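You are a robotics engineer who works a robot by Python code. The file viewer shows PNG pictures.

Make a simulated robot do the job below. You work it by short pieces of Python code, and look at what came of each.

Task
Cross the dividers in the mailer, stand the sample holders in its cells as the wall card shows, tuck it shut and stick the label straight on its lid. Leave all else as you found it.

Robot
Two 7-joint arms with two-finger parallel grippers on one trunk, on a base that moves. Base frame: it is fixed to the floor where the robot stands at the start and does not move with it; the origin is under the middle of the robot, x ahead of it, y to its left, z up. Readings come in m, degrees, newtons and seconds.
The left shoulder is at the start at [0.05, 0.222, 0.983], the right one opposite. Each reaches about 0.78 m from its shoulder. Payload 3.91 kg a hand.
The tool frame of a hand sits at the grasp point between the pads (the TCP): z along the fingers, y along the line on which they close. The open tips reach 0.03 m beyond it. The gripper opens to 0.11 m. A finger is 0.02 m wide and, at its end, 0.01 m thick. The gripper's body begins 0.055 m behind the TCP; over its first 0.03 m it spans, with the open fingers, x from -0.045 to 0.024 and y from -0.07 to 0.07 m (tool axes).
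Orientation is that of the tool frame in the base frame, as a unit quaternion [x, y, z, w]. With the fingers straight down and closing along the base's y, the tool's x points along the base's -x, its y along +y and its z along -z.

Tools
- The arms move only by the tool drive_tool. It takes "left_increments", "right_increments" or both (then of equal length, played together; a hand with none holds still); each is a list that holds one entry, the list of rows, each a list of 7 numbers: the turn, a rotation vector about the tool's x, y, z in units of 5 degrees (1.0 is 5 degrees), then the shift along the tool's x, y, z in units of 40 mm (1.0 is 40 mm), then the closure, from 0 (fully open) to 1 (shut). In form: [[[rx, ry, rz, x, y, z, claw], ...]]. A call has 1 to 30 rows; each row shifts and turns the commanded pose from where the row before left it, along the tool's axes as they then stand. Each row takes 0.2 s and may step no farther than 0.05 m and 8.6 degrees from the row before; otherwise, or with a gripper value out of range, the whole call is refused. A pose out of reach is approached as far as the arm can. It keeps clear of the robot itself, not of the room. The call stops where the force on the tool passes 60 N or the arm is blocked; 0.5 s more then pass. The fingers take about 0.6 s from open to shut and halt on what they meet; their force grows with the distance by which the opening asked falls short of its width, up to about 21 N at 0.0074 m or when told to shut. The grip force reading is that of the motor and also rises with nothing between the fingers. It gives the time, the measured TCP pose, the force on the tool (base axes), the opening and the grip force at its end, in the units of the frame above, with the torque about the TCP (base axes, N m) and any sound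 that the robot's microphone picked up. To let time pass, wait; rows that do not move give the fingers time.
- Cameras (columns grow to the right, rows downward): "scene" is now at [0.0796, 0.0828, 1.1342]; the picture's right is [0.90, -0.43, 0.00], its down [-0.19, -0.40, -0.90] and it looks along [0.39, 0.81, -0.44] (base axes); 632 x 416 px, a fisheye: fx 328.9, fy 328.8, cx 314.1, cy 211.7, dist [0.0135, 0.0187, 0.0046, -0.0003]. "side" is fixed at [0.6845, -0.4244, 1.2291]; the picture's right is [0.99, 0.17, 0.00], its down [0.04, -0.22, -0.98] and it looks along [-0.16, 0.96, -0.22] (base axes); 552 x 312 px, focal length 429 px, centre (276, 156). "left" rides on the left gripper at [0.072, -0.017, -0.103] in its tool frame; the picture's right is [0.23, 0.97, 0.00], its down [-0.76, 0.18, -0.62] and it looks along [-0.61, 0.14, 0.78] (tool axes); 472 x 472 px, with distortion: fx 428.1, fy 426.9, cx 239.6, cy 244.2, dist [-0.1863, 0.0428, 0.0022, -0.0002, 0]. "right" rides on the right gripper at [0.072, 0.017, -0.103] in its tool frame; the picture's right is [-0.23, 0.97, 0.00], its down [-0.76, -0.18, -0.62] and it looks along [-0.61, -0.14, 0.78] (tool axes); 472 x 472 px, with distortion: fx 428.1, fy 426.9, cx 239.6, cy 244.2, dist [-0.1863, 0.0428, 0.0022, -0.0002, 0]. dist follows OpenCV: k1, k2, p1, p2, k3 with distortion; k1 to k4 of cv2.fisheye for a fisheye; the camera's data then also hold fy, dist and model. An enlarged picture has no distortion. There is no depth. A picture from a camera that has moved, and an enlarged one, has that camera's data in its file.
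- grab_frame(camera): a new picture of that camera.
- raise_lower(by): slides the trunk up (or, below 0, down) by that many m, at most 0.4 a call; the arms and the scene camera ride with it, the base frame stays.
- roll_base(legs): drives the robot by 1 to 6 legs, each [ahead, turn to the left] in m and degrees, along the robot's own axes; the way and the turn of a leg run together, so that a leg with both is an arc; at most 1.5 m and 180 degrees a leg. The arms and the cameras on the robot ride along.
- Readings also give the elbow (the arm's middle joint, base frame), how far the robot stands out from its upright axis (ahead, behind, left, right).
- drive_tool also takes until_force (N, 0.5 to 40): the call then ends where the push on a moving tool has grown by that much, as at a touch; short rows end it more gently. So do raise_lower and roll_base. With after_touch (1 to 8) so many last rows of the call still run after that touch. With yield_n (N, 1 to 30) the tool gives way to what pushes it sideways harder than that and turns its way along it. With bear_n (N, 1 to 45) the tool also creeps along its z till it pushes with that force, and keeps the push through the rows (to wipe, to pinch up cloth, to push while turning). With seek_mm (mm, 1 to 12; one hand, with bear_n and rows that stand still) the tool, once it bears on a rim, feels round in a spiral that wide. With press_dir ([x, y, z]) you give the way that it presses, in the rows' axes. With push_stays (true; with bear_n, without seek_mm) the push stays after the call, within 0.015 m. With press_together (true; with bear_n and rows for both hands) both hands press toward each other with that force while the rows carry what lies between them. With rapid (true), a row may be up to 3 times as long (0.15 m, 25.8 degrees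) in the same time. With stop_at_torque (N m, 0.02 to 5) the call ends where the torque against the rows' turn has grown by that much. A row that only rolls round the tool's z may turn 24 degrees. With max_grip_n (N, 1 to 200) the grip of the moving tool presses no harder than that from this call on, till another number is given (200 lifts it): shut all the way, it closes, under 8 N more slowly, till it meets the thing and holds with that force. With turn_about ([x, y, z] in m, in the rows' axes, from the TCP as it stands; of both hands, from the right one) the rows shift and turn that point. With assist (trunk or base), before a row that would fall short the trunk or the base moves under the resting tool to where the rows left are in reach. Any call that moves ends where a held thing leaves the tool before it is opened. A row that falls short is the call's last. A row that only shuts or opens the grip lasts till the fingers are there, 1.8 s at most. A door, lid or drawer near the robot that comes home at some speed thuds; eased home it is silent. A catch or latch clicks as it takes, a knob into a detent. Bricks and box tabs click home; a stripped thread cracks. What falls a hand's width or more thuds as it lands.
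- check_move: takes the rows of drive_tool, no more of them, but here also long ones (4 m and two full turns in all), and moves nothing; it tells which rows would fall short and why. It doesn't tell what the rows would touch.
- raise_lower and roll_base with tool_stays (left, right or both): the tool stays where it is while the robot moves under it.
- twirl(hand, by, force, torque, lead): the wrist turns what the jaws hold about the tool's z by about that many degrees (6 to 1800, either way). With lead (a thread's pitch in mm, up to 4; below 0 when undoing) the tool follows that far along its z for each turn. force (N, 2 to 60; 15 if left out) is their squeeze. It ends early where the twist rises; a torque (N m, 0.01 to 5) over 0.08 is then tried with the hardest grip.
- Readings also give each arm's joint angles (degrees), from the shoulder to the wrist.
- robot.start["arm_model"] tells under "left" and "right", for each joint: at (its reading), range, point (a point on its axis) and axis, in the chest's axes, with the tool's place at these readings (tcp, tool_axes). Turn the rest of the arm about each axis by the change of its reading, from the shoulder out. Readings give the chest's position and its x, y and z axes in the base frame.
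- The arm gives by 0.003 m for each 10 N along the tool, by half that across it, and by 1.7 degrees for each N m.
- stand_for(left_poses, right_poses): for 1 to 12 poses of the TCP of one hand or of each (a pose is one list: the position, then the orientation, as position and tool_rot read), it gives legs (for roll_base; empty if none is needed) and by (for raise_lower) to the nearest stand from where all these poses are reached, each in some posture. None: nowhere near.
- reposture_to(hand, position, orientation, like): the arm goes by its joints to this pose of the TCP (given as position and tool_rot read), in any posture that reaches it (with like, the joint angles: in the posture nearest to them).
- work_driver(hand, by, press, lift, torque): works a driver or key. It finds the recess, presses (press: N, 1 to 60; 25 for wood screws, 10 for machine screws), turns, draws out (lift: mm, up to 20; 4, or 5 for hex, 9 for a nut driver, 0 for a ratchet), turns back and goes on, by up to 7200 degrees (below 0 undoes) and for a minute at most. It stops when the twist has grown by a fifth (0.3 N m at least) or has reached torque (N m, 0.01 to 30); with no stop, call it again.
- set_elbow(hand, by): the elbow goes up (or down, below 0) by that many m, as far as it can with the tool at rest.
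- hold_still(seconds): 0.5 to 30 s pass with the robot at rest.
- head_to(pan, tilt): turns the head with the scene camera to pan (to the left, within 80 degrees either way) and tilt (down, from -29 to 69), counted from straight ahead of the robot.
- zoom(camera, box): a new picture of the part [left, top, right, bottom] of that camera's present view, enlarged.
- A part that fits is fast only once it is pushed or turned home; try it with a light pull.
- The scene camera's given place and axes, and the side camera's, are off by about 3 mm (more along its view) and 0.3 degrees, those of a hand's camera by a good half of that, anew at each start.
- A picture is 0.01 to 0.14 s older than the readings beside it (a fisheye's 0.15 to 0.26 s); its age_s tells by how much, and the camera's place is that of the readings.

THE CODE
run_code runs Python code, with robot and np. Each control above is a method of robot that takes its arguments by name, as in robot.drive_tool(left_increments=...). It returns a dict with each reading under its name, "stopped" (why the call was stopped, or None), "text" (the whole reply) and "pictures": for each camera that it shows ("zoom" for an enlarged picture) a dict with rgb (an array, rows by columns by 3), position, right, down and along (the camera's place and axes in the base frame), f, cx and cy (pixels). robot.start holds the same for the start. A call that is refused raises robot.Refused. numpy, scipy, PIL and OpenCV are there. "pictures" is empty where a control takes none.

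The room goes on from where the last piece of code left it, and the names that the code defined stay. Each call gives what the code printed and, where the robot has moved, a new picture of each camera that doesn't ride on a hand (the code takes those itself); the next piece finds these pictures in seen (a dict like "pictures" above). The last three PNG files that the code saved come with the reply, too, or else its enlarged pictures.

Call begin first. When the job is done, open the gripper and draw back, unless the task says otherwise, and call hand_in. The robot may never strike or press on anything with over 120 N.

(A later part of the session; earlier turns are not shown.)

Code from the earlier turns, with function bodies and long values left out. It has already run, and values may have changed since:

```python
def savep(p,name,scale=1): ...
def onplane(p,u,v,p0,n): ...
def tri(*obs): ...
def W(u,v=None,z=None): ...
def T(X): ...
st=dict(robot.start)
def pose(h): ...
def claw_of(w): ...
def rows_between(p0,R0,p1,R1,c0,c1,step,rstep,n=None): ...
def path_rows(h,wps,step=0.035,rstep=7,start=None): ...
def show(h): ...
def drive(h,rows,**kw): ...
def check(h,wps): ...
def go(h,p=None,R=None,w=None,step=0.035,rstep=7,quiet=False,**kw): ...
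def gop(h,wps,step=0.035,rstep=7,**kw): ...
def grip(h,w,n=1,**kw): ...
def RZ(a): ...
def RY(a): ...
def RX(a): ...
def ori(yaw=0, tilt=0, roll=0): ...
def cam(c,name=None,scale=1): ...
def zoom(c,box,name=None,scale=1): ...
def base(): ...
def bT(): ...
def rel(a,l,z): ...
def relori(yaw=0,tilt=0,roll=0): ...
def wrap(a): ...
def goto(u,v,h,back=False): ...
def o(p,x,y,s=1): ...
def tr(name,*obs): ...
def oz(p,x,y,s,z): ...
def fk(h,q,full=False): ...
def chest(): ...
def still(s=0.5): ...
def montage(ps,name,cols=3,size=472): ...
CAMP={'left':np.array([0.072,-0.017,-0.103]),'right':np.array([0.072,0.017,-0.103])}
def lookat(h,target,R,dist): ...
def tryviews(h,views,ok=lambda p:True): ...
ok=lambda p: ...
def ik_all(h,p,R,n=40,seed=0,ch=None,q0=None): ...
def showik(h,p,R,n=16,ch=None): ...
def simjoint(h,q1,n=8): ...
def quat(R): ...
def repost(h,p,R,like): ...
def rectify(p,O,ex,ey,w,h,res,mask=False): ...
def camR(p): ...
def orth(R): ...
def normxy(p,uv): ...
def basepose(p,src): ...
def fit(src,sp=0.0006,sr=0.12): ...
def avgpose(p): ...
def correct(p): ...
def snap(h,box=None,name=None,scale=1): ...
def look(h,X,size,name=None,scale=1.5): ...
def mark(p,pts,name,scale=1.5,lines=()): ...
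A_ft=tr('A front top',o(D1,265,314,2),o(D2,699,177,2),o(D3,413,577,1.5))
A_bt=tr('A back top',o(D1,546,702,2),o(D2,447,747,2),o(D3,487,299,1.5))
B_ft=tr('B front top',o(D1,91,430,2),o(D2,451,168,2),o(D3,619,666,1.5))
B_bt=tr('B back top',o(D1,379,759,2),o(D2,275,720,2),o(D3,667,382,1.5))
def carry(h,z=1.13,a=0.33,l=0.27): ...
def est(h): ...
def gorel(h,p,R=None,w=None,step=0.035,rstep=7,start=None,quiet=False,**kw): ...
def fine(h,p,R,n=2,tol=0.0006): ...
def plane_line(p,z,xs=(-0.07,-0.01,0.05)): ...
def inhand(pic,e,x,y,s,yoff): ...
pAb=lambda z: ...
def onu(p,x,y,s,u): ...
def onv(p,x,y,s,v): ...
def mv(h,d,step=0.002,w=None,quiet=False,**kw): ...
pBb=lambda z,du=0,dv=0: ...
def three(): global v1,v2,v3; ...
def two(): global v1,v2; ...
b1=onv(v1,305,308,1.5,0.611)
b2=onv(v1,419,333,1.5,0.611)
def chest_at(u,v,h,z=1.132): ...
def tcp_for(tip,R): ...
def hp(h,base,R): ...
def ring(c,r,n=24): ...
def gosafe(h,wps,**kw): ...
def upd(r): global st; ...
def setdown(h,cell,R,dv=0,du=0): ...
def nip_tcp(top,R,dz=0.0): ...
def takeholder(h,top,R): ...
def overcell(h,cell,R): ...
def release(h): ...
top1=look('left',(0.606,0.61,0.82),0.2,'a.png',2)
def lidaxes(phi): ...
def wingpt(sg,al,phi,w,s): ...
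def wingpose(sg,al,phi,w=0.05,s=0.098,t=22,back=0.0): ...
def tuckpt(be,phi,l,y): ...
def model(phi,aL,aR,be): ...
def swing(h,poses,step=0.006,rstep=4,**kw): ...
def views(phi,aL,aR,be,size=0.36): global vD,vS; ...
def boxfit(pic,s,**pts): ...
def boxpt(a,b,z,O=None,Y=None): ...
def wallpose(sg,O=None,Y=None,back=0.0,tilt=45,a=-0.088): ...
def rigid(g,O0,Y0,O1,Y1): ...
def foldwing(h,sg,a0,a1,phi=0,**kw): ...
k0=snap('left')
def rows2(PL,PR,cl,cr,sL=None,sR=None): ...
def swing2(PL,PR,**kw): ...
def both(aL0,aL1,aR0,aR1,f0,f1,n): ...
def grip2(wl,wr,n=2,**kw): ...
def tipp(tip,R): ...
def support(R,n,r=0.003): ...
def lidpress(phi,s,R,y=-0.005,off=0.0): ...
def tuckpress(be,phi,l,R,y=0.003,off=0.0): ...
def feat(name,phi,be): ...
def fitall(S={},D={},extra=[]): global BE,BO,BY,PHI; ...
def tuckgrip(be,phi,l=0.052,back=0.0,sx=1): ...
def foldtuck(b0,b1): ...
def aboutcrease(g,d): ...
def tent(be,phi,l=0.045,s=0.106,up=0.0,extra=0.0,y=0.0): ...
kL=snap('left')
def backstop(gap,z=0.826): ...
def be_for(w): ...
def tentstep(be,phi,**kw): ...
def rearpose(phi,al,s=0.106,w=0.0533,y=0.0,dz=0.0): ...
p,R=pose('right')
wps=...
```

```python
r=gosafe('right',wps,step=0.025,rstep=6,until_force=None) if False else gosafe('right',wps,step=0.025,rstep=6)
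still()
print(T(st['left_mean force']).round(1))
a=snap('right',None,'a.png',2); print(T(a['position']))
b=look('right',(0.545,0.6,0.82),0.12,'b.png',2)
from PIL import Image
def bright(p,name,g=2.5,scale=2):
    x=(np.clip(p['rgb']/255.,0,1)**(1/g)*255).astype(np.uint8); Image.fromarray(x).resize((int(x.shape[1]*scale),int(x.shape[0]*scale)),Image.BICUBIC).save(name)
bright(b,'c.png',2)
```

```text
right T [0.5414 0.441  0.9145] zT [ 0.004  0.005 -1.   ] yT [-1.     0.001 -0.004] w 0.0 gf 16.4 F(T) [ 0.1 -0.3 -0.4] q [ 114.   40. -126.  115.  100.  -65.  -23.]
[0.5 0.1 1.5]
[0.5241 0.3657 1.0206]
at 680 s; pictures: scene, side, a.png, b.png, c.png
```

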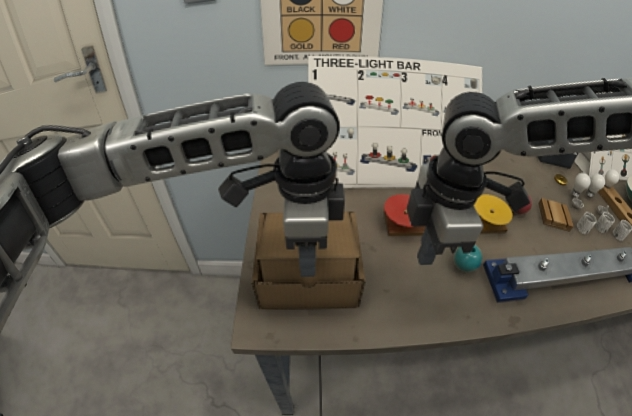

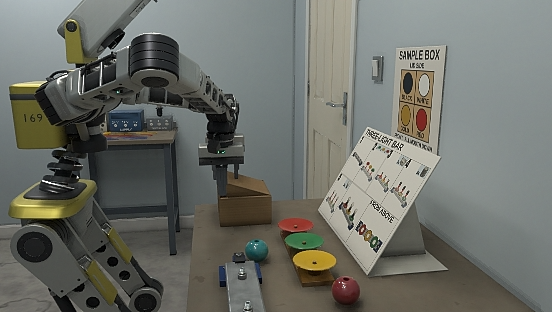

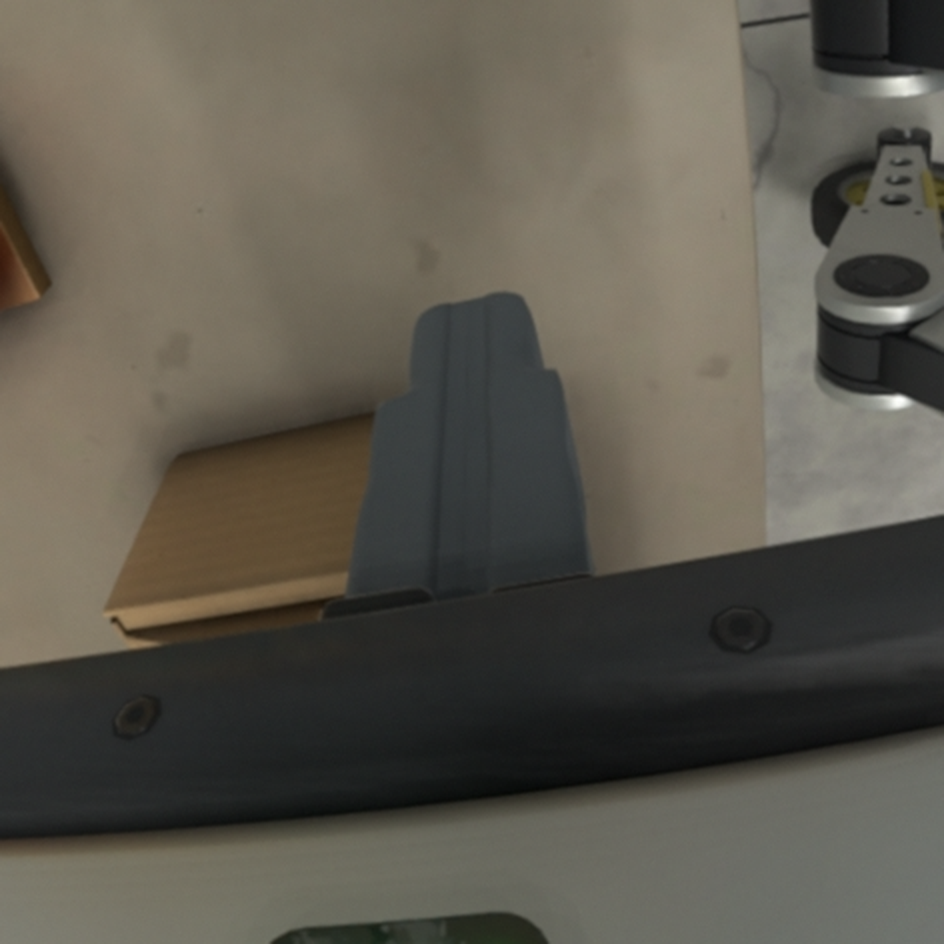

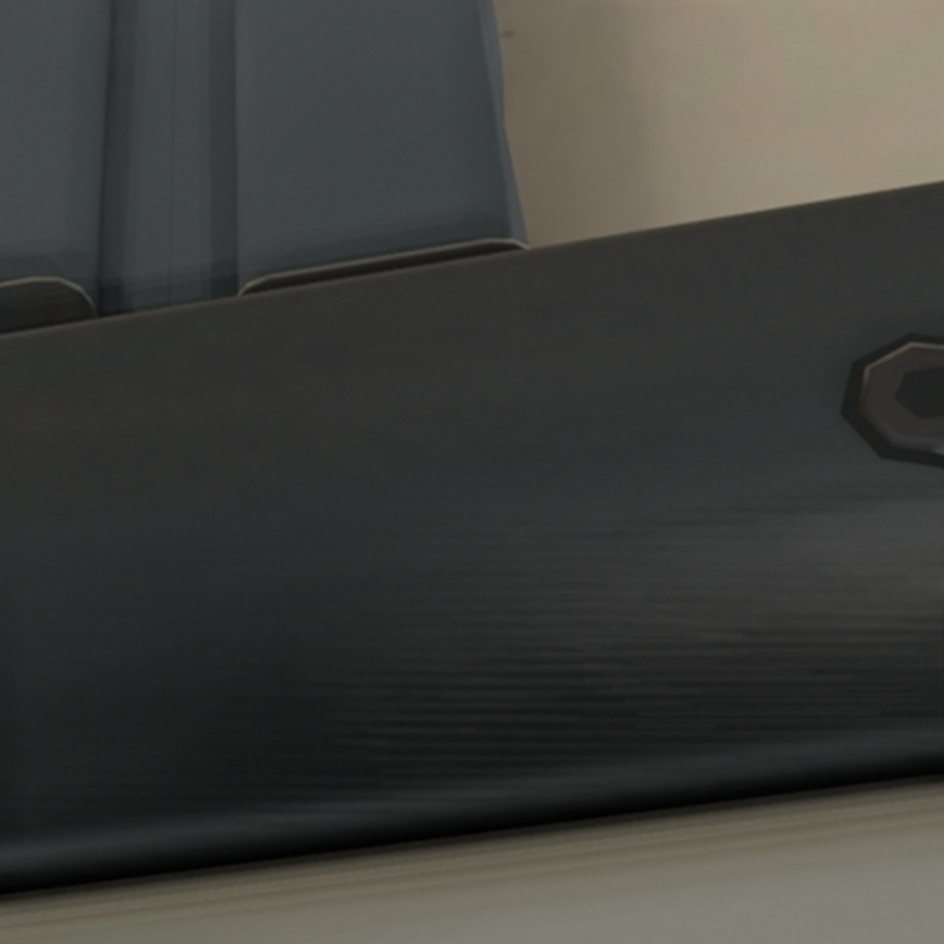

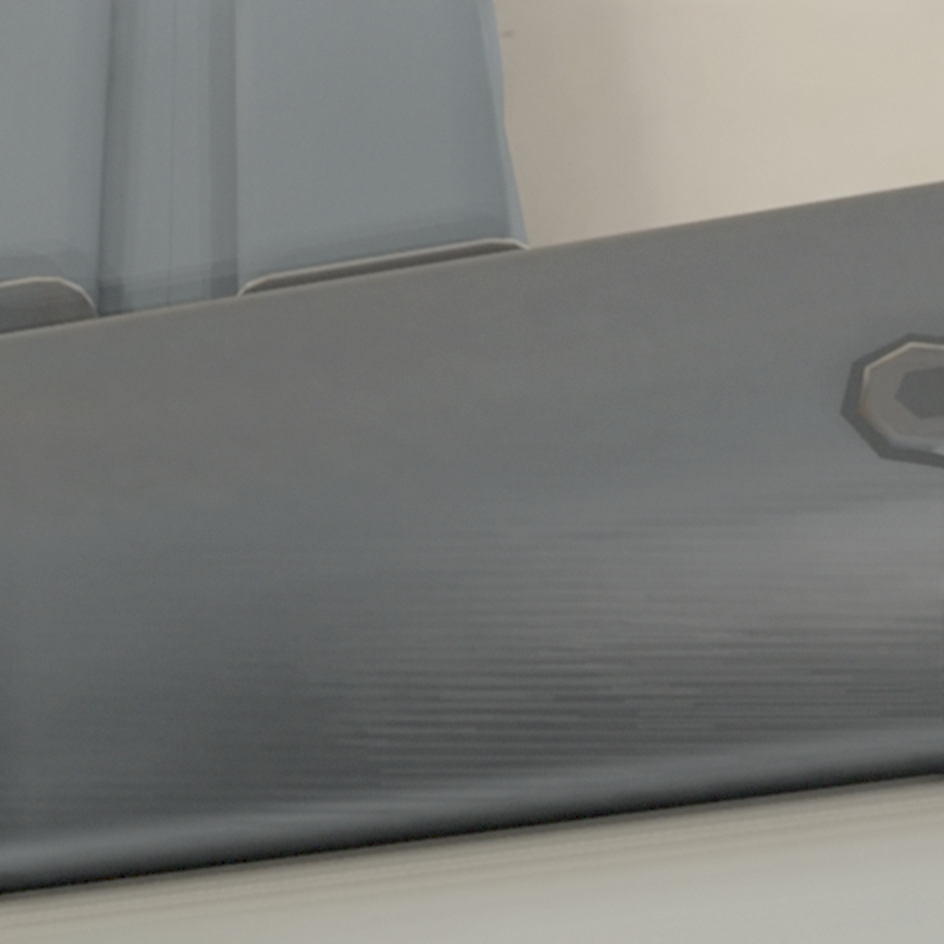

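```python
Rv=ori(90,28)
def campose(h,C,R): return W(C)-R@CAMP[h]
pv=campose('right',(0.556,0.37,1.005),Rv); print(T(pv))
r=gosafe('right',[(pv,Rv,claw_of(0.08))],step=0.02,rstep=6); still()
a=snap('right',None,'a.png',2); print(T(a['position']))
b=look('right',(0.548,0.58,0.835),0.1,'b.png',2)
bright(b,'c.png',2)
```

```text
[0.573  0.4819 0.9479]
right T [0.5718 0.4814 0.947 ] zT [-0.002  0.461 -0.887] yT [-1.    -0.001  0.002] w 0.0799 gf 0.0 F(T) [-0.1 -0.9  0.2] q [ 105.   48. -113.  108.  115.  -54.  -42.]
[0.5553 0.3666 1.0074]
at 682 s; pictures: scene, side, a.png, b.png, c.png
```

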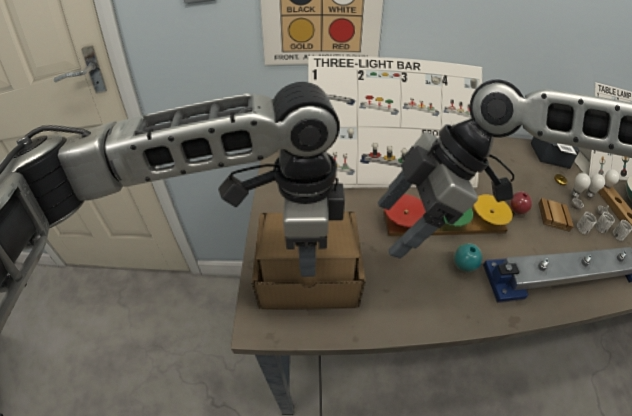

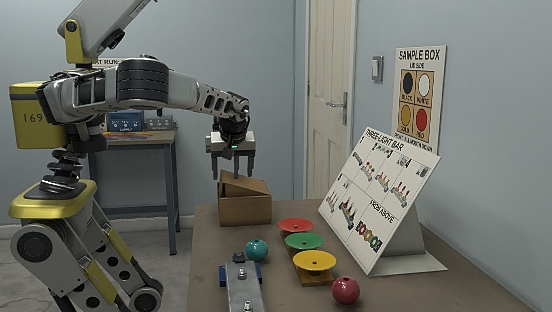

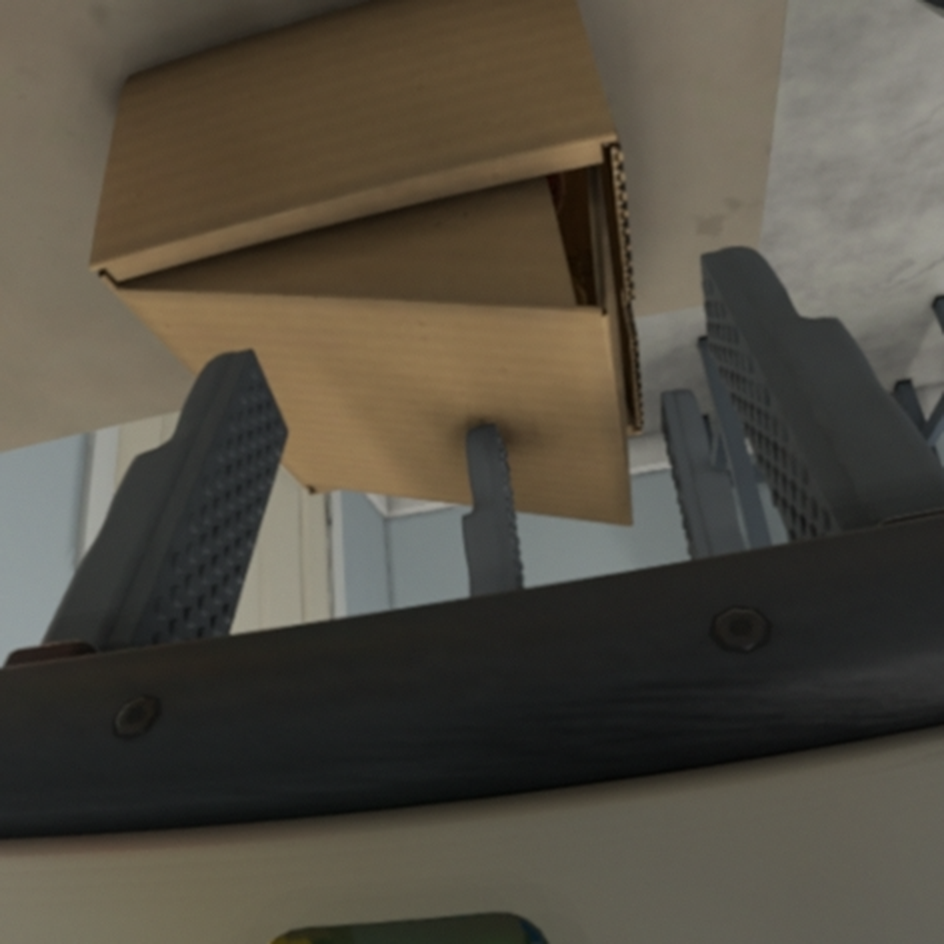

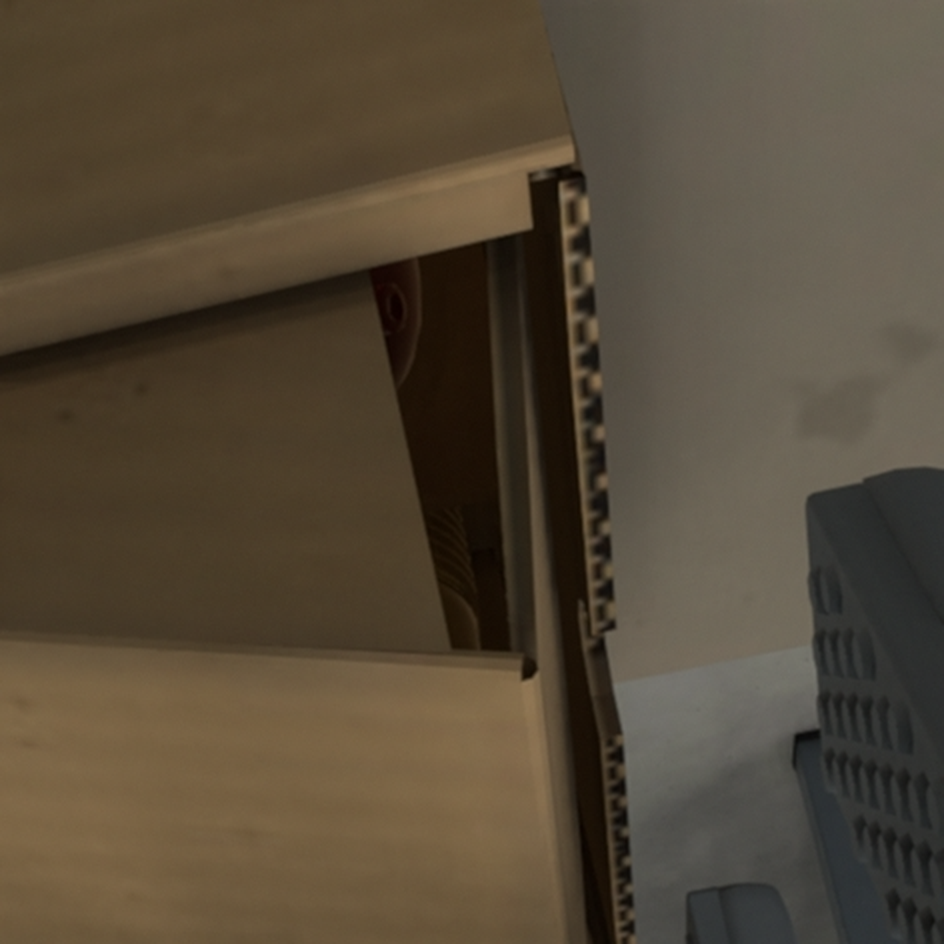

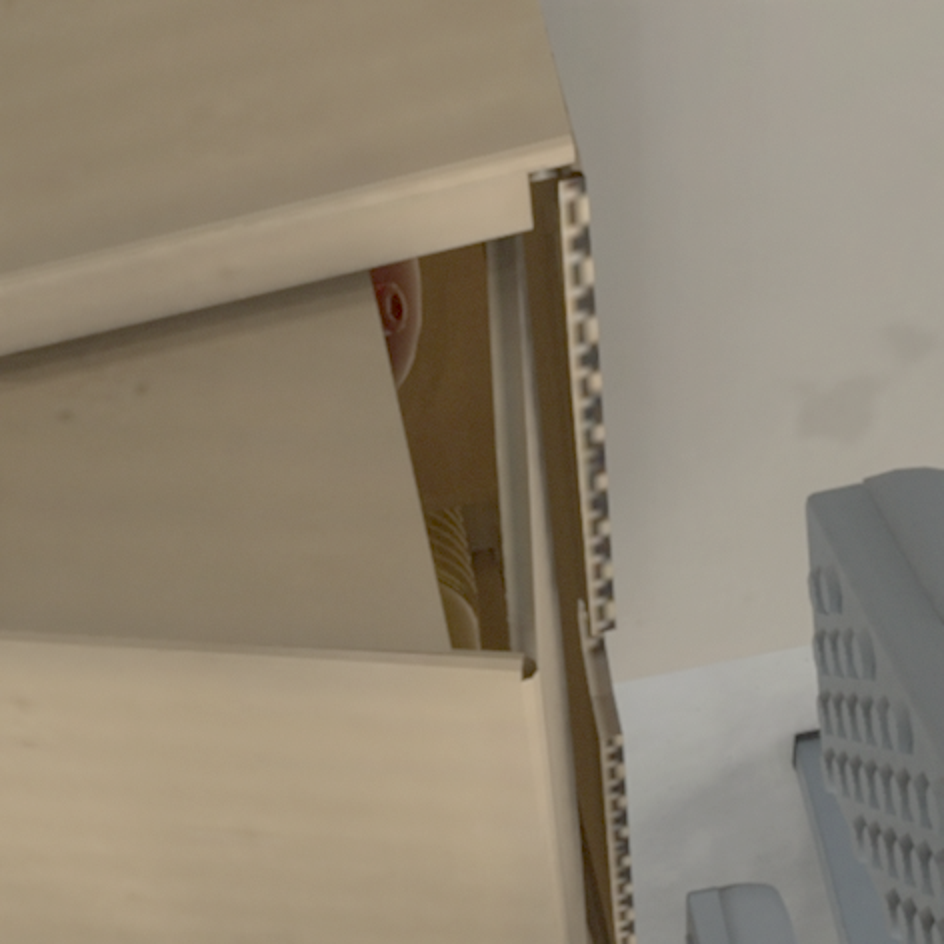

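```python
pv=campose('right',(0.588,0.385,0.985),Rv); print(T(pv))
r=gosafe('right',[(pv,Rv)],step=0.02,rstep=6); still()
b=look('right',(0.541,0.61,0.815),0.06); print(T(b['position']))
bright(b,'c.png',2.2)
mark(b,[boxpt(-0.135,0,0.813),boxpt(-0.1415,0,0.813),boxpt(-0.1445,0,0.813)],'b.png',2)
SL1=b
```

```text
[0.605  0.4969 0.9279]
right T [0.6046 0.4993 0.9277] zT [-0.003  0.468 -0.884] yT [-1.    -0.004  0.002] w 0.0799 gf 0.0 F(T) [0.3 0.8 0.2] q [ 101.   42. -113.   99.  117.  -53.  -46.]
[0.5882 0.3835 0.9869]
at 684 s; pictures: scene, side, c.png, b.png
```

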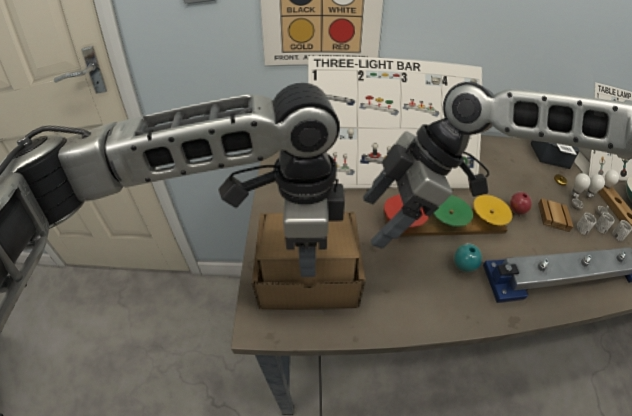

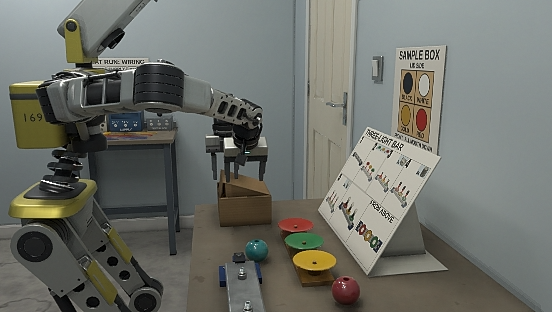

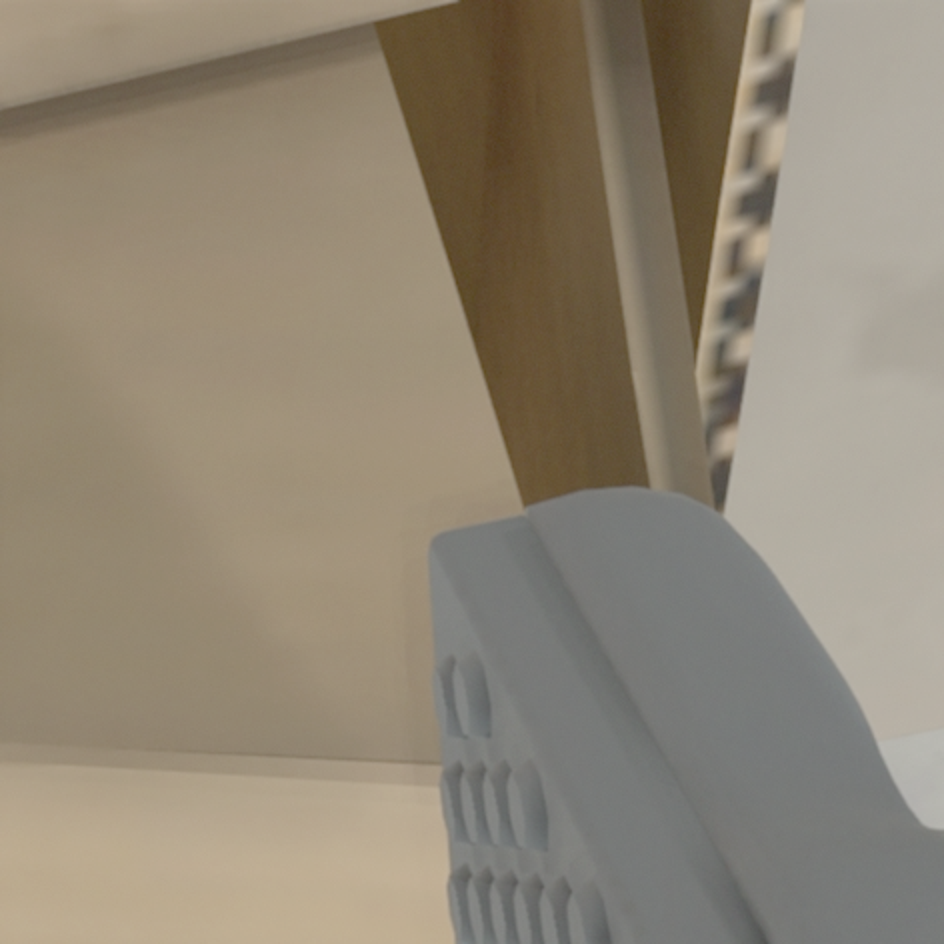

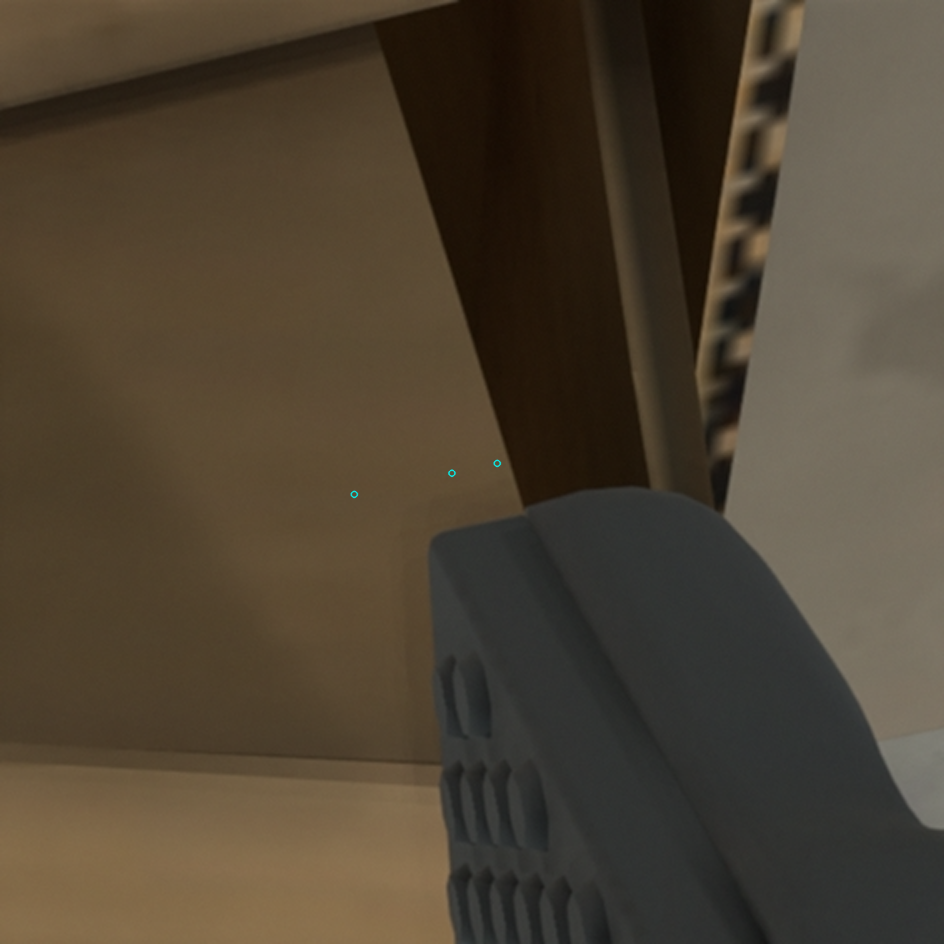

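```python
pv=campose('right',(0.568,0.385,0.985),Rv); print(T(pv))
r=gosafe('right',[(pv,Rv,claw_of(0.11))],step=0.02,rstep=6); still()
b=look('right',(0.541,0.61,0.815),0.06); print(T(b['position']))
bright(b,'c.png',2.2)
mark(b,[boxpt(-0.135,0,0.813),boxpt(-0.1415,0,0.813),boxpt(-0.1445,0,0.813)],'b.png',2)
SL2=b
```

```text
[0.585  0.4969 0.9279]
right T [0.5868 0.4974 0.9257] zT [ 0.002  0.477 -0.879] yT [-1.     0.007  0.001] w 0.1099 gf 0.2 F(T) [-0.2 -0.7  0.3] q [ 102.   45. -113.  104.  114.  -51.  -43.]
[0.5692 0.3813 0.9846]
at 685 s; pictures: scene, side, c.png, b.png
```

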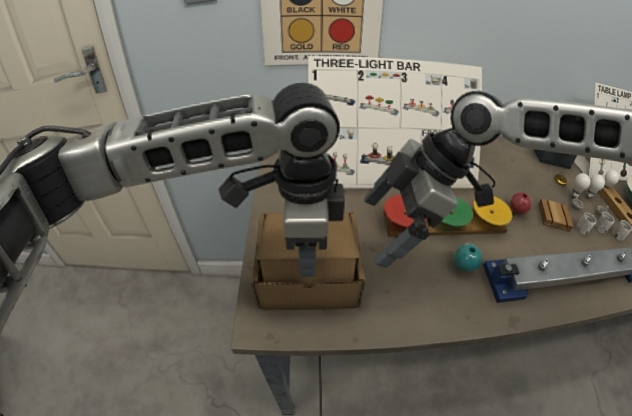

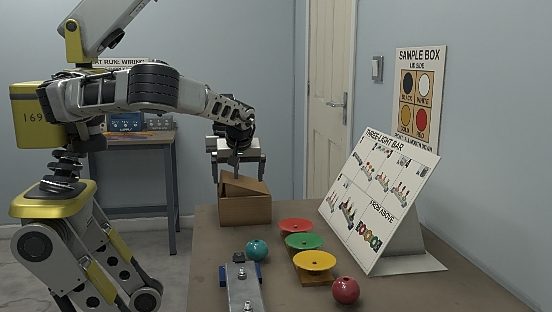

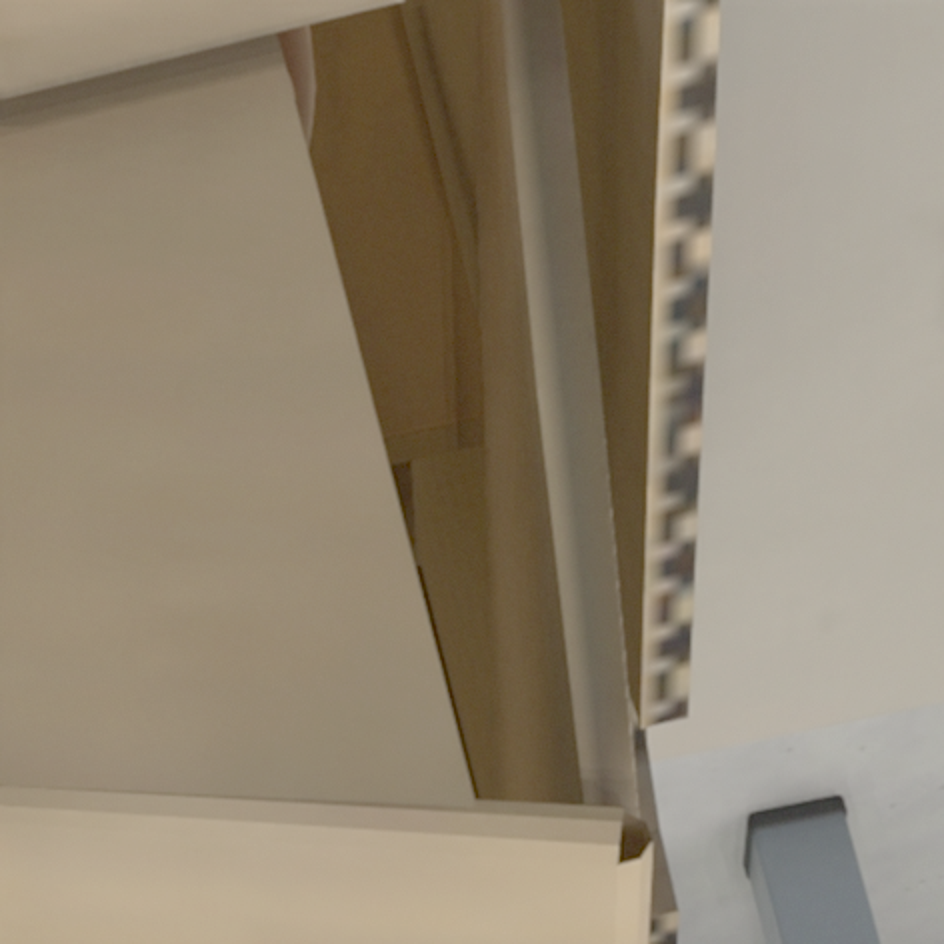

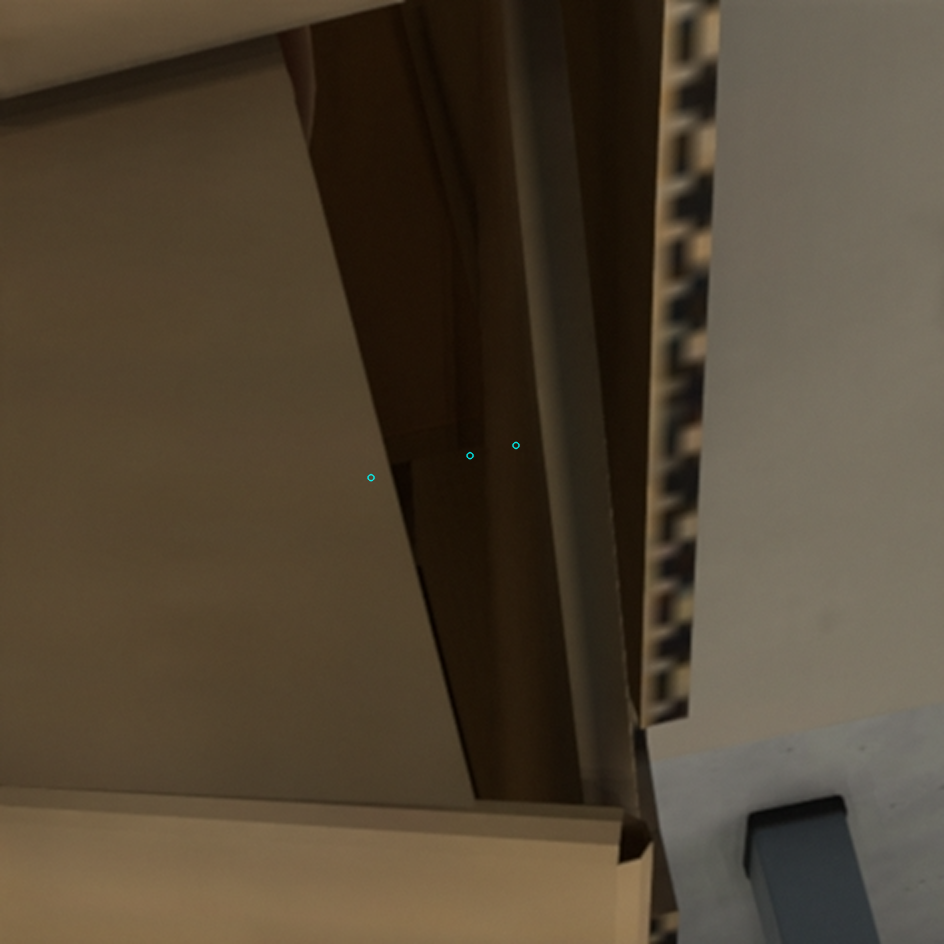

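```python
def stack(h,X,size,n=4):
    ps=[look(h,X,size) for i in range(n)]; q=dict(ps[0]); q['rgb']=np.mean([p['rgb'].astype(float) for p in ps],0); return q
def stretch(q,name,lo=5,hi=60,scale=2,gray=False):
    x=q['rgb'].astype(float)
    if gray: x=np.repeat(x.mean(2,keepdims=True),3,2)
    x=(np.clip((x-lo)/(hi-lo),0,1)*255).astype(np.uint8); Image.fromarray(x).resize((int(x.shape[1]*scale),int(x.shape[0]*scale)),Image.BICUBIC).save(name)
q=stack('right',(0.541,0.605,0.82),0.045,4); stretch(q,'c.png',0,60); stretch(q,'b.png',10,36,gray=True); SL3=q
```

```text
at 685 s; pictures: c.png, b.png
```

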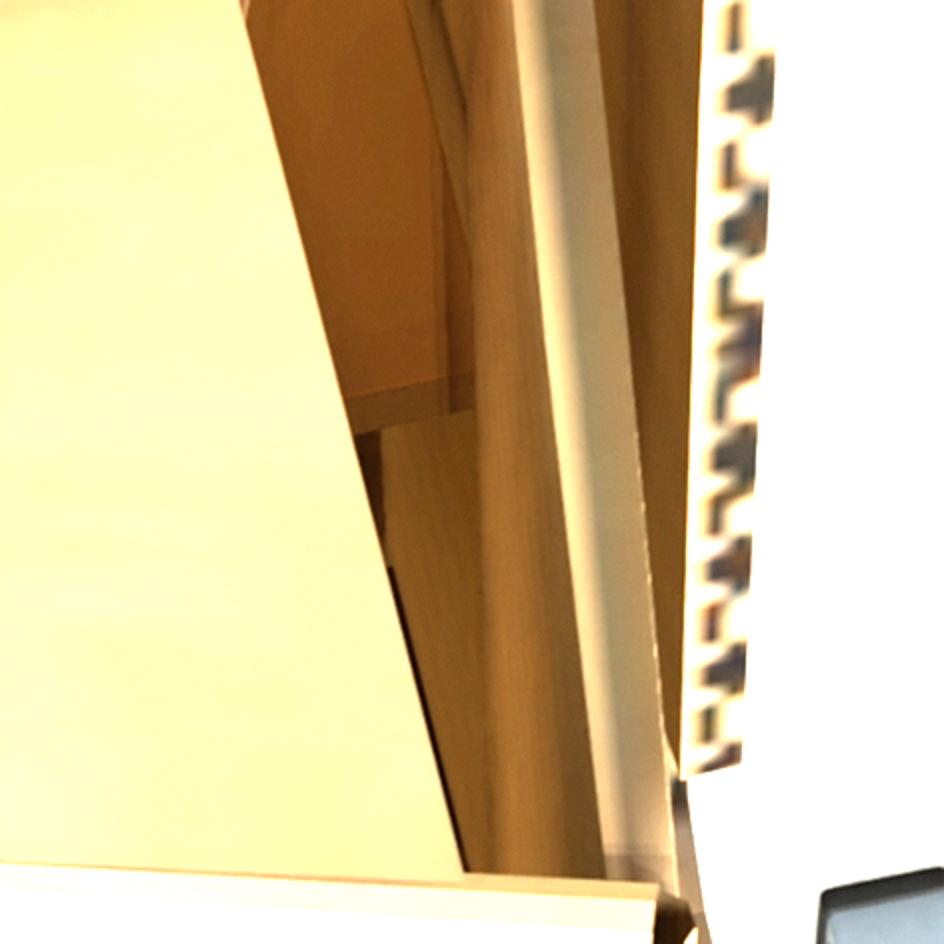

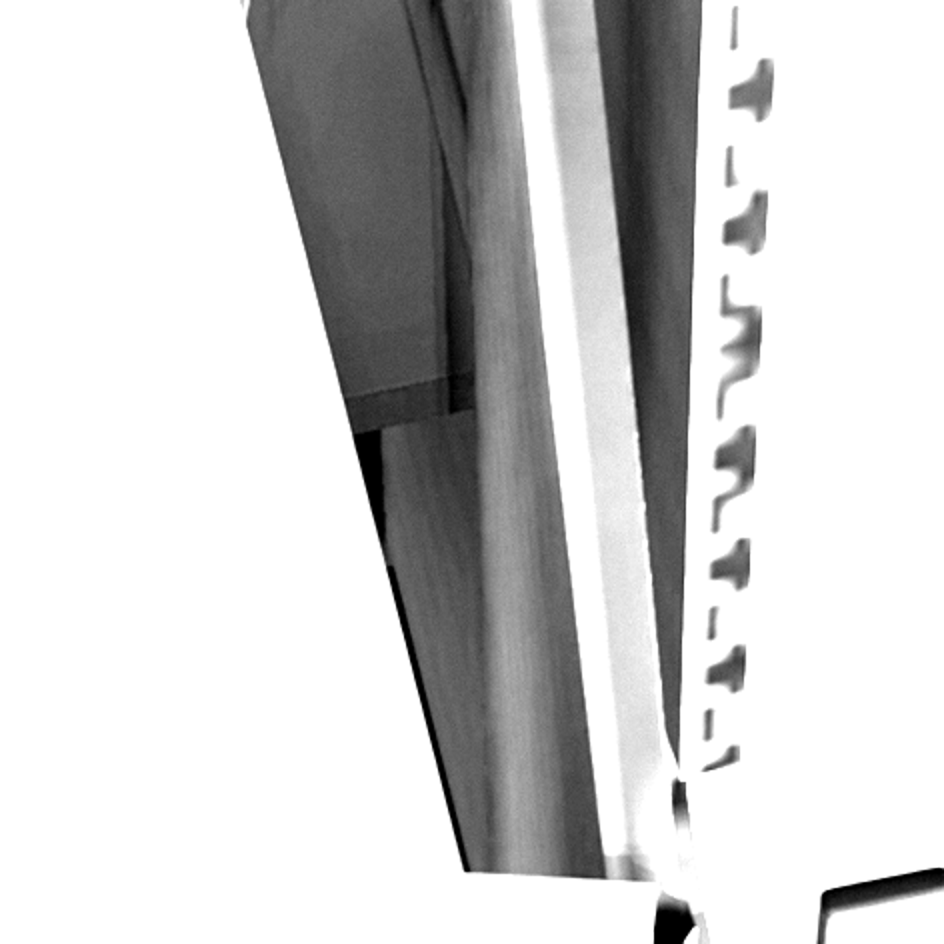

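```python
names=[k for k,v in globals().items() if isinstance(v,dict) and 'rgb' in v]
for k in names:
    v=globals()[k]
    try: print(k,v.get('cam'),T(v['position']).round(3),T(v['along']).round(2),round(v['f']),end=' | ')
    except Exception as e: print(k,'?',end=' | ')
print()
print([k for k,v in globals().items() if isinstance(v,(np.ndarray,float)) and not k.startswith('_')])
```

```text
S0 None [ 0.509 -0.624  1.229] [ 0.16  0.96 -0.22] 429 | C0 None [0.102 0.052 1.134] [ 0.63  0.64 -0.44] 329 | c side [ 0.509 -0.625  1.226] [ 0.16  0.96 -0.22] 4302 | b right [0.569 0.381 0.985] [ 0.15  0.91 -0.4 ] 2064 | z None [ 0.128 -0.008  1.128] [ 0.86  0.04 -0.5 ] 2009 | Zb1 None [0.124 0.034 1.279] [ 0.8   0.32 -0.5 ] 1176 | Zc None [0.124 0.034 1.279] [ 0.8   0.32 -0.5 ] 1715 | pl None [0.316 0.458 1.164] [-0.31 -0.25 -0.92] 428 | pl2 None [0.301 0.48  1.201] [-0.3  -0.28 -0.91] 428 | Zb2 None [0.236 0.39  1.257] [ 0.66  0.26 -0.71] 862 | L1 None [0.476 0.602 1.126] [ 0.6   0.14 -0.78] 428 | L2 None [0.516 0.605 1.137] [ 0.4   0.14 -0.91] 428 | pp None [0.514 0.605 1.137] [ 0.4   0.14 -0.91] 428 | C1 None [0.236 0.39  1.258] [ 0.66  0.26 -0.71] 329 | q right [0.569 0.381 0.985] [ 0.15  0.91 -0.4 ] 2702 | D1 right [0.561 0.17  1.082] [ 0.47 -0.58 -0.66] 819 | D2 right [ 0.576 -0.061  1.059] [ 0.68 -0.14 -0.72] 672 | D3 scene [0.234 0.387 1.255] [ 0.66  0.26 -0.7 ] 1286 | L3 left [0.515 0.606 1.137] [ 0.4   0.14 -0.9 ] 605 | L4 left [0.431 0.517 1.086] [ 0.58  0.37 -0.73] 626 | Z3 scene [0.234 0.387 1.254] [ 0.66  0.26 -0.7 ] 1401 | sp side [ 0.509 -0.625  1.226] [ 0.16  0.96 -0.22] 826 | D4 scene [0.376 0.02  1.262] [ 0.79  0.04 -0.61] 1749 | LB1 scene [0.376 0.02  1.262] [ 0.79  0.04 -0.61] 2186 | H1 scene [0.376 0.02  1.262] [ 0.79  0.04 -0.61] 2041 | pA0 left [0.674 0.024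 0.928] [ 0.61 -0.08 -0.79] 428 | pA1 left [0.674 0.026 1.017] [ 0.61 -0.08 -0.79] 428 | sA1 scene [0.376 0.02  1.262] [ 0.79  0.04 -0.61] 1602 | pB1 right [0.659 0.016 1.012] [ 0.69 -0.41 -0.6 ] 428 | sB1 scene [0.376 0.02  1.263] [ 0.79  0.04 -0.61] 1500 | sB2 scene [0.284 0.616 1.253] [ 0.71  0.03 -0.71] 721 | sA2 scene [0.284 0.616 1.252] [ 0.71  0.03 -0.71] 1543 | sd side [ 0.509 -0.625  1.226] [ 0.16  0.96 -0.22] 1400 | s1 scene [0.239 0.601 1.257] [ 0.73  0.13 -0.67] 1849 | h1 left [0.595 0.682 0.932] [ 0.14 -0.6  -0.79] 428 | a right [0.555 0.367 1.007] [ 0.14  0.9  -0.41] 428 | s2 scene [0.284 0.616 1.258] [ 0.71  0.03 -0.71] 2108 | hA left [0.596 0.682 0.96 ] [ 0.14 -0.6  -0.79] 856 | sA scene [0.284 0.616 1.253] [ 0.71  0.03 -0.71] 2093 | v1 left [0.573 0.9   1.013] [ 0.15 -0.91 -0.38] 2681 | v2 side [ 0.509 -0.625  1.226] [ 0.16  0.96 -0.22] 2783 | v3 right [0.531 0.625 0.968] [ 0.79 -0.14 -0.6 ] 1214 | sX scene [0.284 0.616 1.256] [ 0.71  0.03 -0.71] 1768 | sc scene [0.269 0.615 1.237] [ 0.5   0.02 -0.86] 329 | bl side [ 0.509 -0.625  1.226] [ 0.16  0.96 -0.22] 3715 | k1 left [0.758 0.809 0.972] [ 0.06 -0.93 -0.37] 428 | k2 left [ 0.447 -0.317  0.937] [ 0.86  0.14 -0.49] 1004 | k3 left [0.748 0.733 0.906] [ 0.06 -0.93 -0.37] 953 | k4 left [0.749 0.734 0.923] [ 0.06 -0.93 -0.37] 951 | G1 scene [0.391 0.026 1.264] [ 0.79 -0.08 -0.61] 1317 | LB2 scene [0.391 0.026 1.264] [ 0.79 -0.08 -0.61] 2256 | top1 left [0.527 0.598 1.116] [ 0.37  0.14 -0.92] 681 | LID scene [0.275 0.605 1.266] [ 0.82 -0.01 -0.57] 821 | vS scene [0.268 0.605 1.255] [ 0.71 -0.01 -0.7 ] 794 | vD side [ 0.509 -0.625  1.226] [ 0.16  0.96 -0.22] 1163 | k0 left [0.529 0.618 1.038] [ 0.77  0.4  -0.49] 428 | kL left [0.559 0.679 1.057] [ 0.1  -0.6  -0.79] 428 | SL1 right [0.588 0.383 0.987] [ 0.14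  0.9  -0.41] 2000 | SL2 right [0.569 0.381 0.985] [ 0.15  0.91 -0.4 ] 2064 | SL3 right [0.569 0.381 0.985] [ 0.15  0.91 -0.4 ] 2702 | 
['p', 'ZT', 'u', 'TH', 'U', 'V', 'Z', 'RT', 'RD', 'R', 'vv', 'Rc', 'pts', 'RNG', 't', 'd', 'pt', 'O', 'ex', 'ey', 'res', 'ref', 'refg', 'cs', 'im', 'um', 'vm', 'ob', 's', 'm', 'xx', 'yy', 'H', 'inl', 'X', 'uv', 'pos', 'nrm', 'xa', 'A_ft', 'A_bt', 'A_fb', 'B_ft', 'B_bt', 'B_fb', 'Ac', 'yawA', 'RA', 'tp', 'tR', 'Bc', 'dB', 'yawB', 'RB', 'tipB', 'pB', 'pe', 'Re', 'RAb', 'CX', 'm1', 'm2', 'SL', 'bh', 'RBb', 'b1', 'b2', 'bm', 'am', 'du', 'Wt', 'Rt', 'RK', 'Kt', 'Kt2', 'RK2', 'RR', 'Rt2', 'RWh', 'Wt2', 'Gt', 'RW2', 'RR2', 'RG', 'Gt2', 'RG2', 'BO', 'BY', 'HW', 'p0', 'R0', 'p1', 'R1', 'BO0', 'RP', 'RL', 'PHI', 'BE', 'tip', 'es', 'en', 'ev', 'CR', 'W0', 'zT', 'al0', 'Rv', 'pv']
at 685 s; pictures: none, as the robot has not moved
```

```python
for k in ['A_ft','A_bt','A_fb','B_ft','B_bt','B_fb','b1','b2','bm','am','CX','HW','m1','m2']: print(k,np.round(globals()[k],4))
print(np.linalg.norm(A_ft-A_bt),np.linalg.norm(B_ft-B_bt),np.linalg.norm(b1-b2))
savep(top1,'a.png',2); savep(kL,'b.png',2); savep(k0,'c.png',2)
```

```text
A_ft [0.6837 0.0357 0.8161]
A_bt [ 0.8079 -0.0112  0.8165]
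A_fb [0.684  0.0356 0.7663]
B_ft [ 0.672  -0.0068  0.8159]
B_bt [ 0.7887 -0.0508  0.8165]
B_fb [ 0.672  -0.0066  0.7667]
b1 [0.6069 0.611  0.8168]
b2 [0.6169 0.611  0.8168]
bm [0.6119 0.611  0.8168]
am [0.6116 0.6143 0.8132]
CX [0.6105 0.6103]
HW 0.0723
m1 [0.6111 0.6143 0.8119]
m2 [0.6114 0.6042 0.8112]
0.1327831386031178 0.12473824920692261 0.010027120403730128
at 685 s; pictures: a.png, b.png, c.png
```

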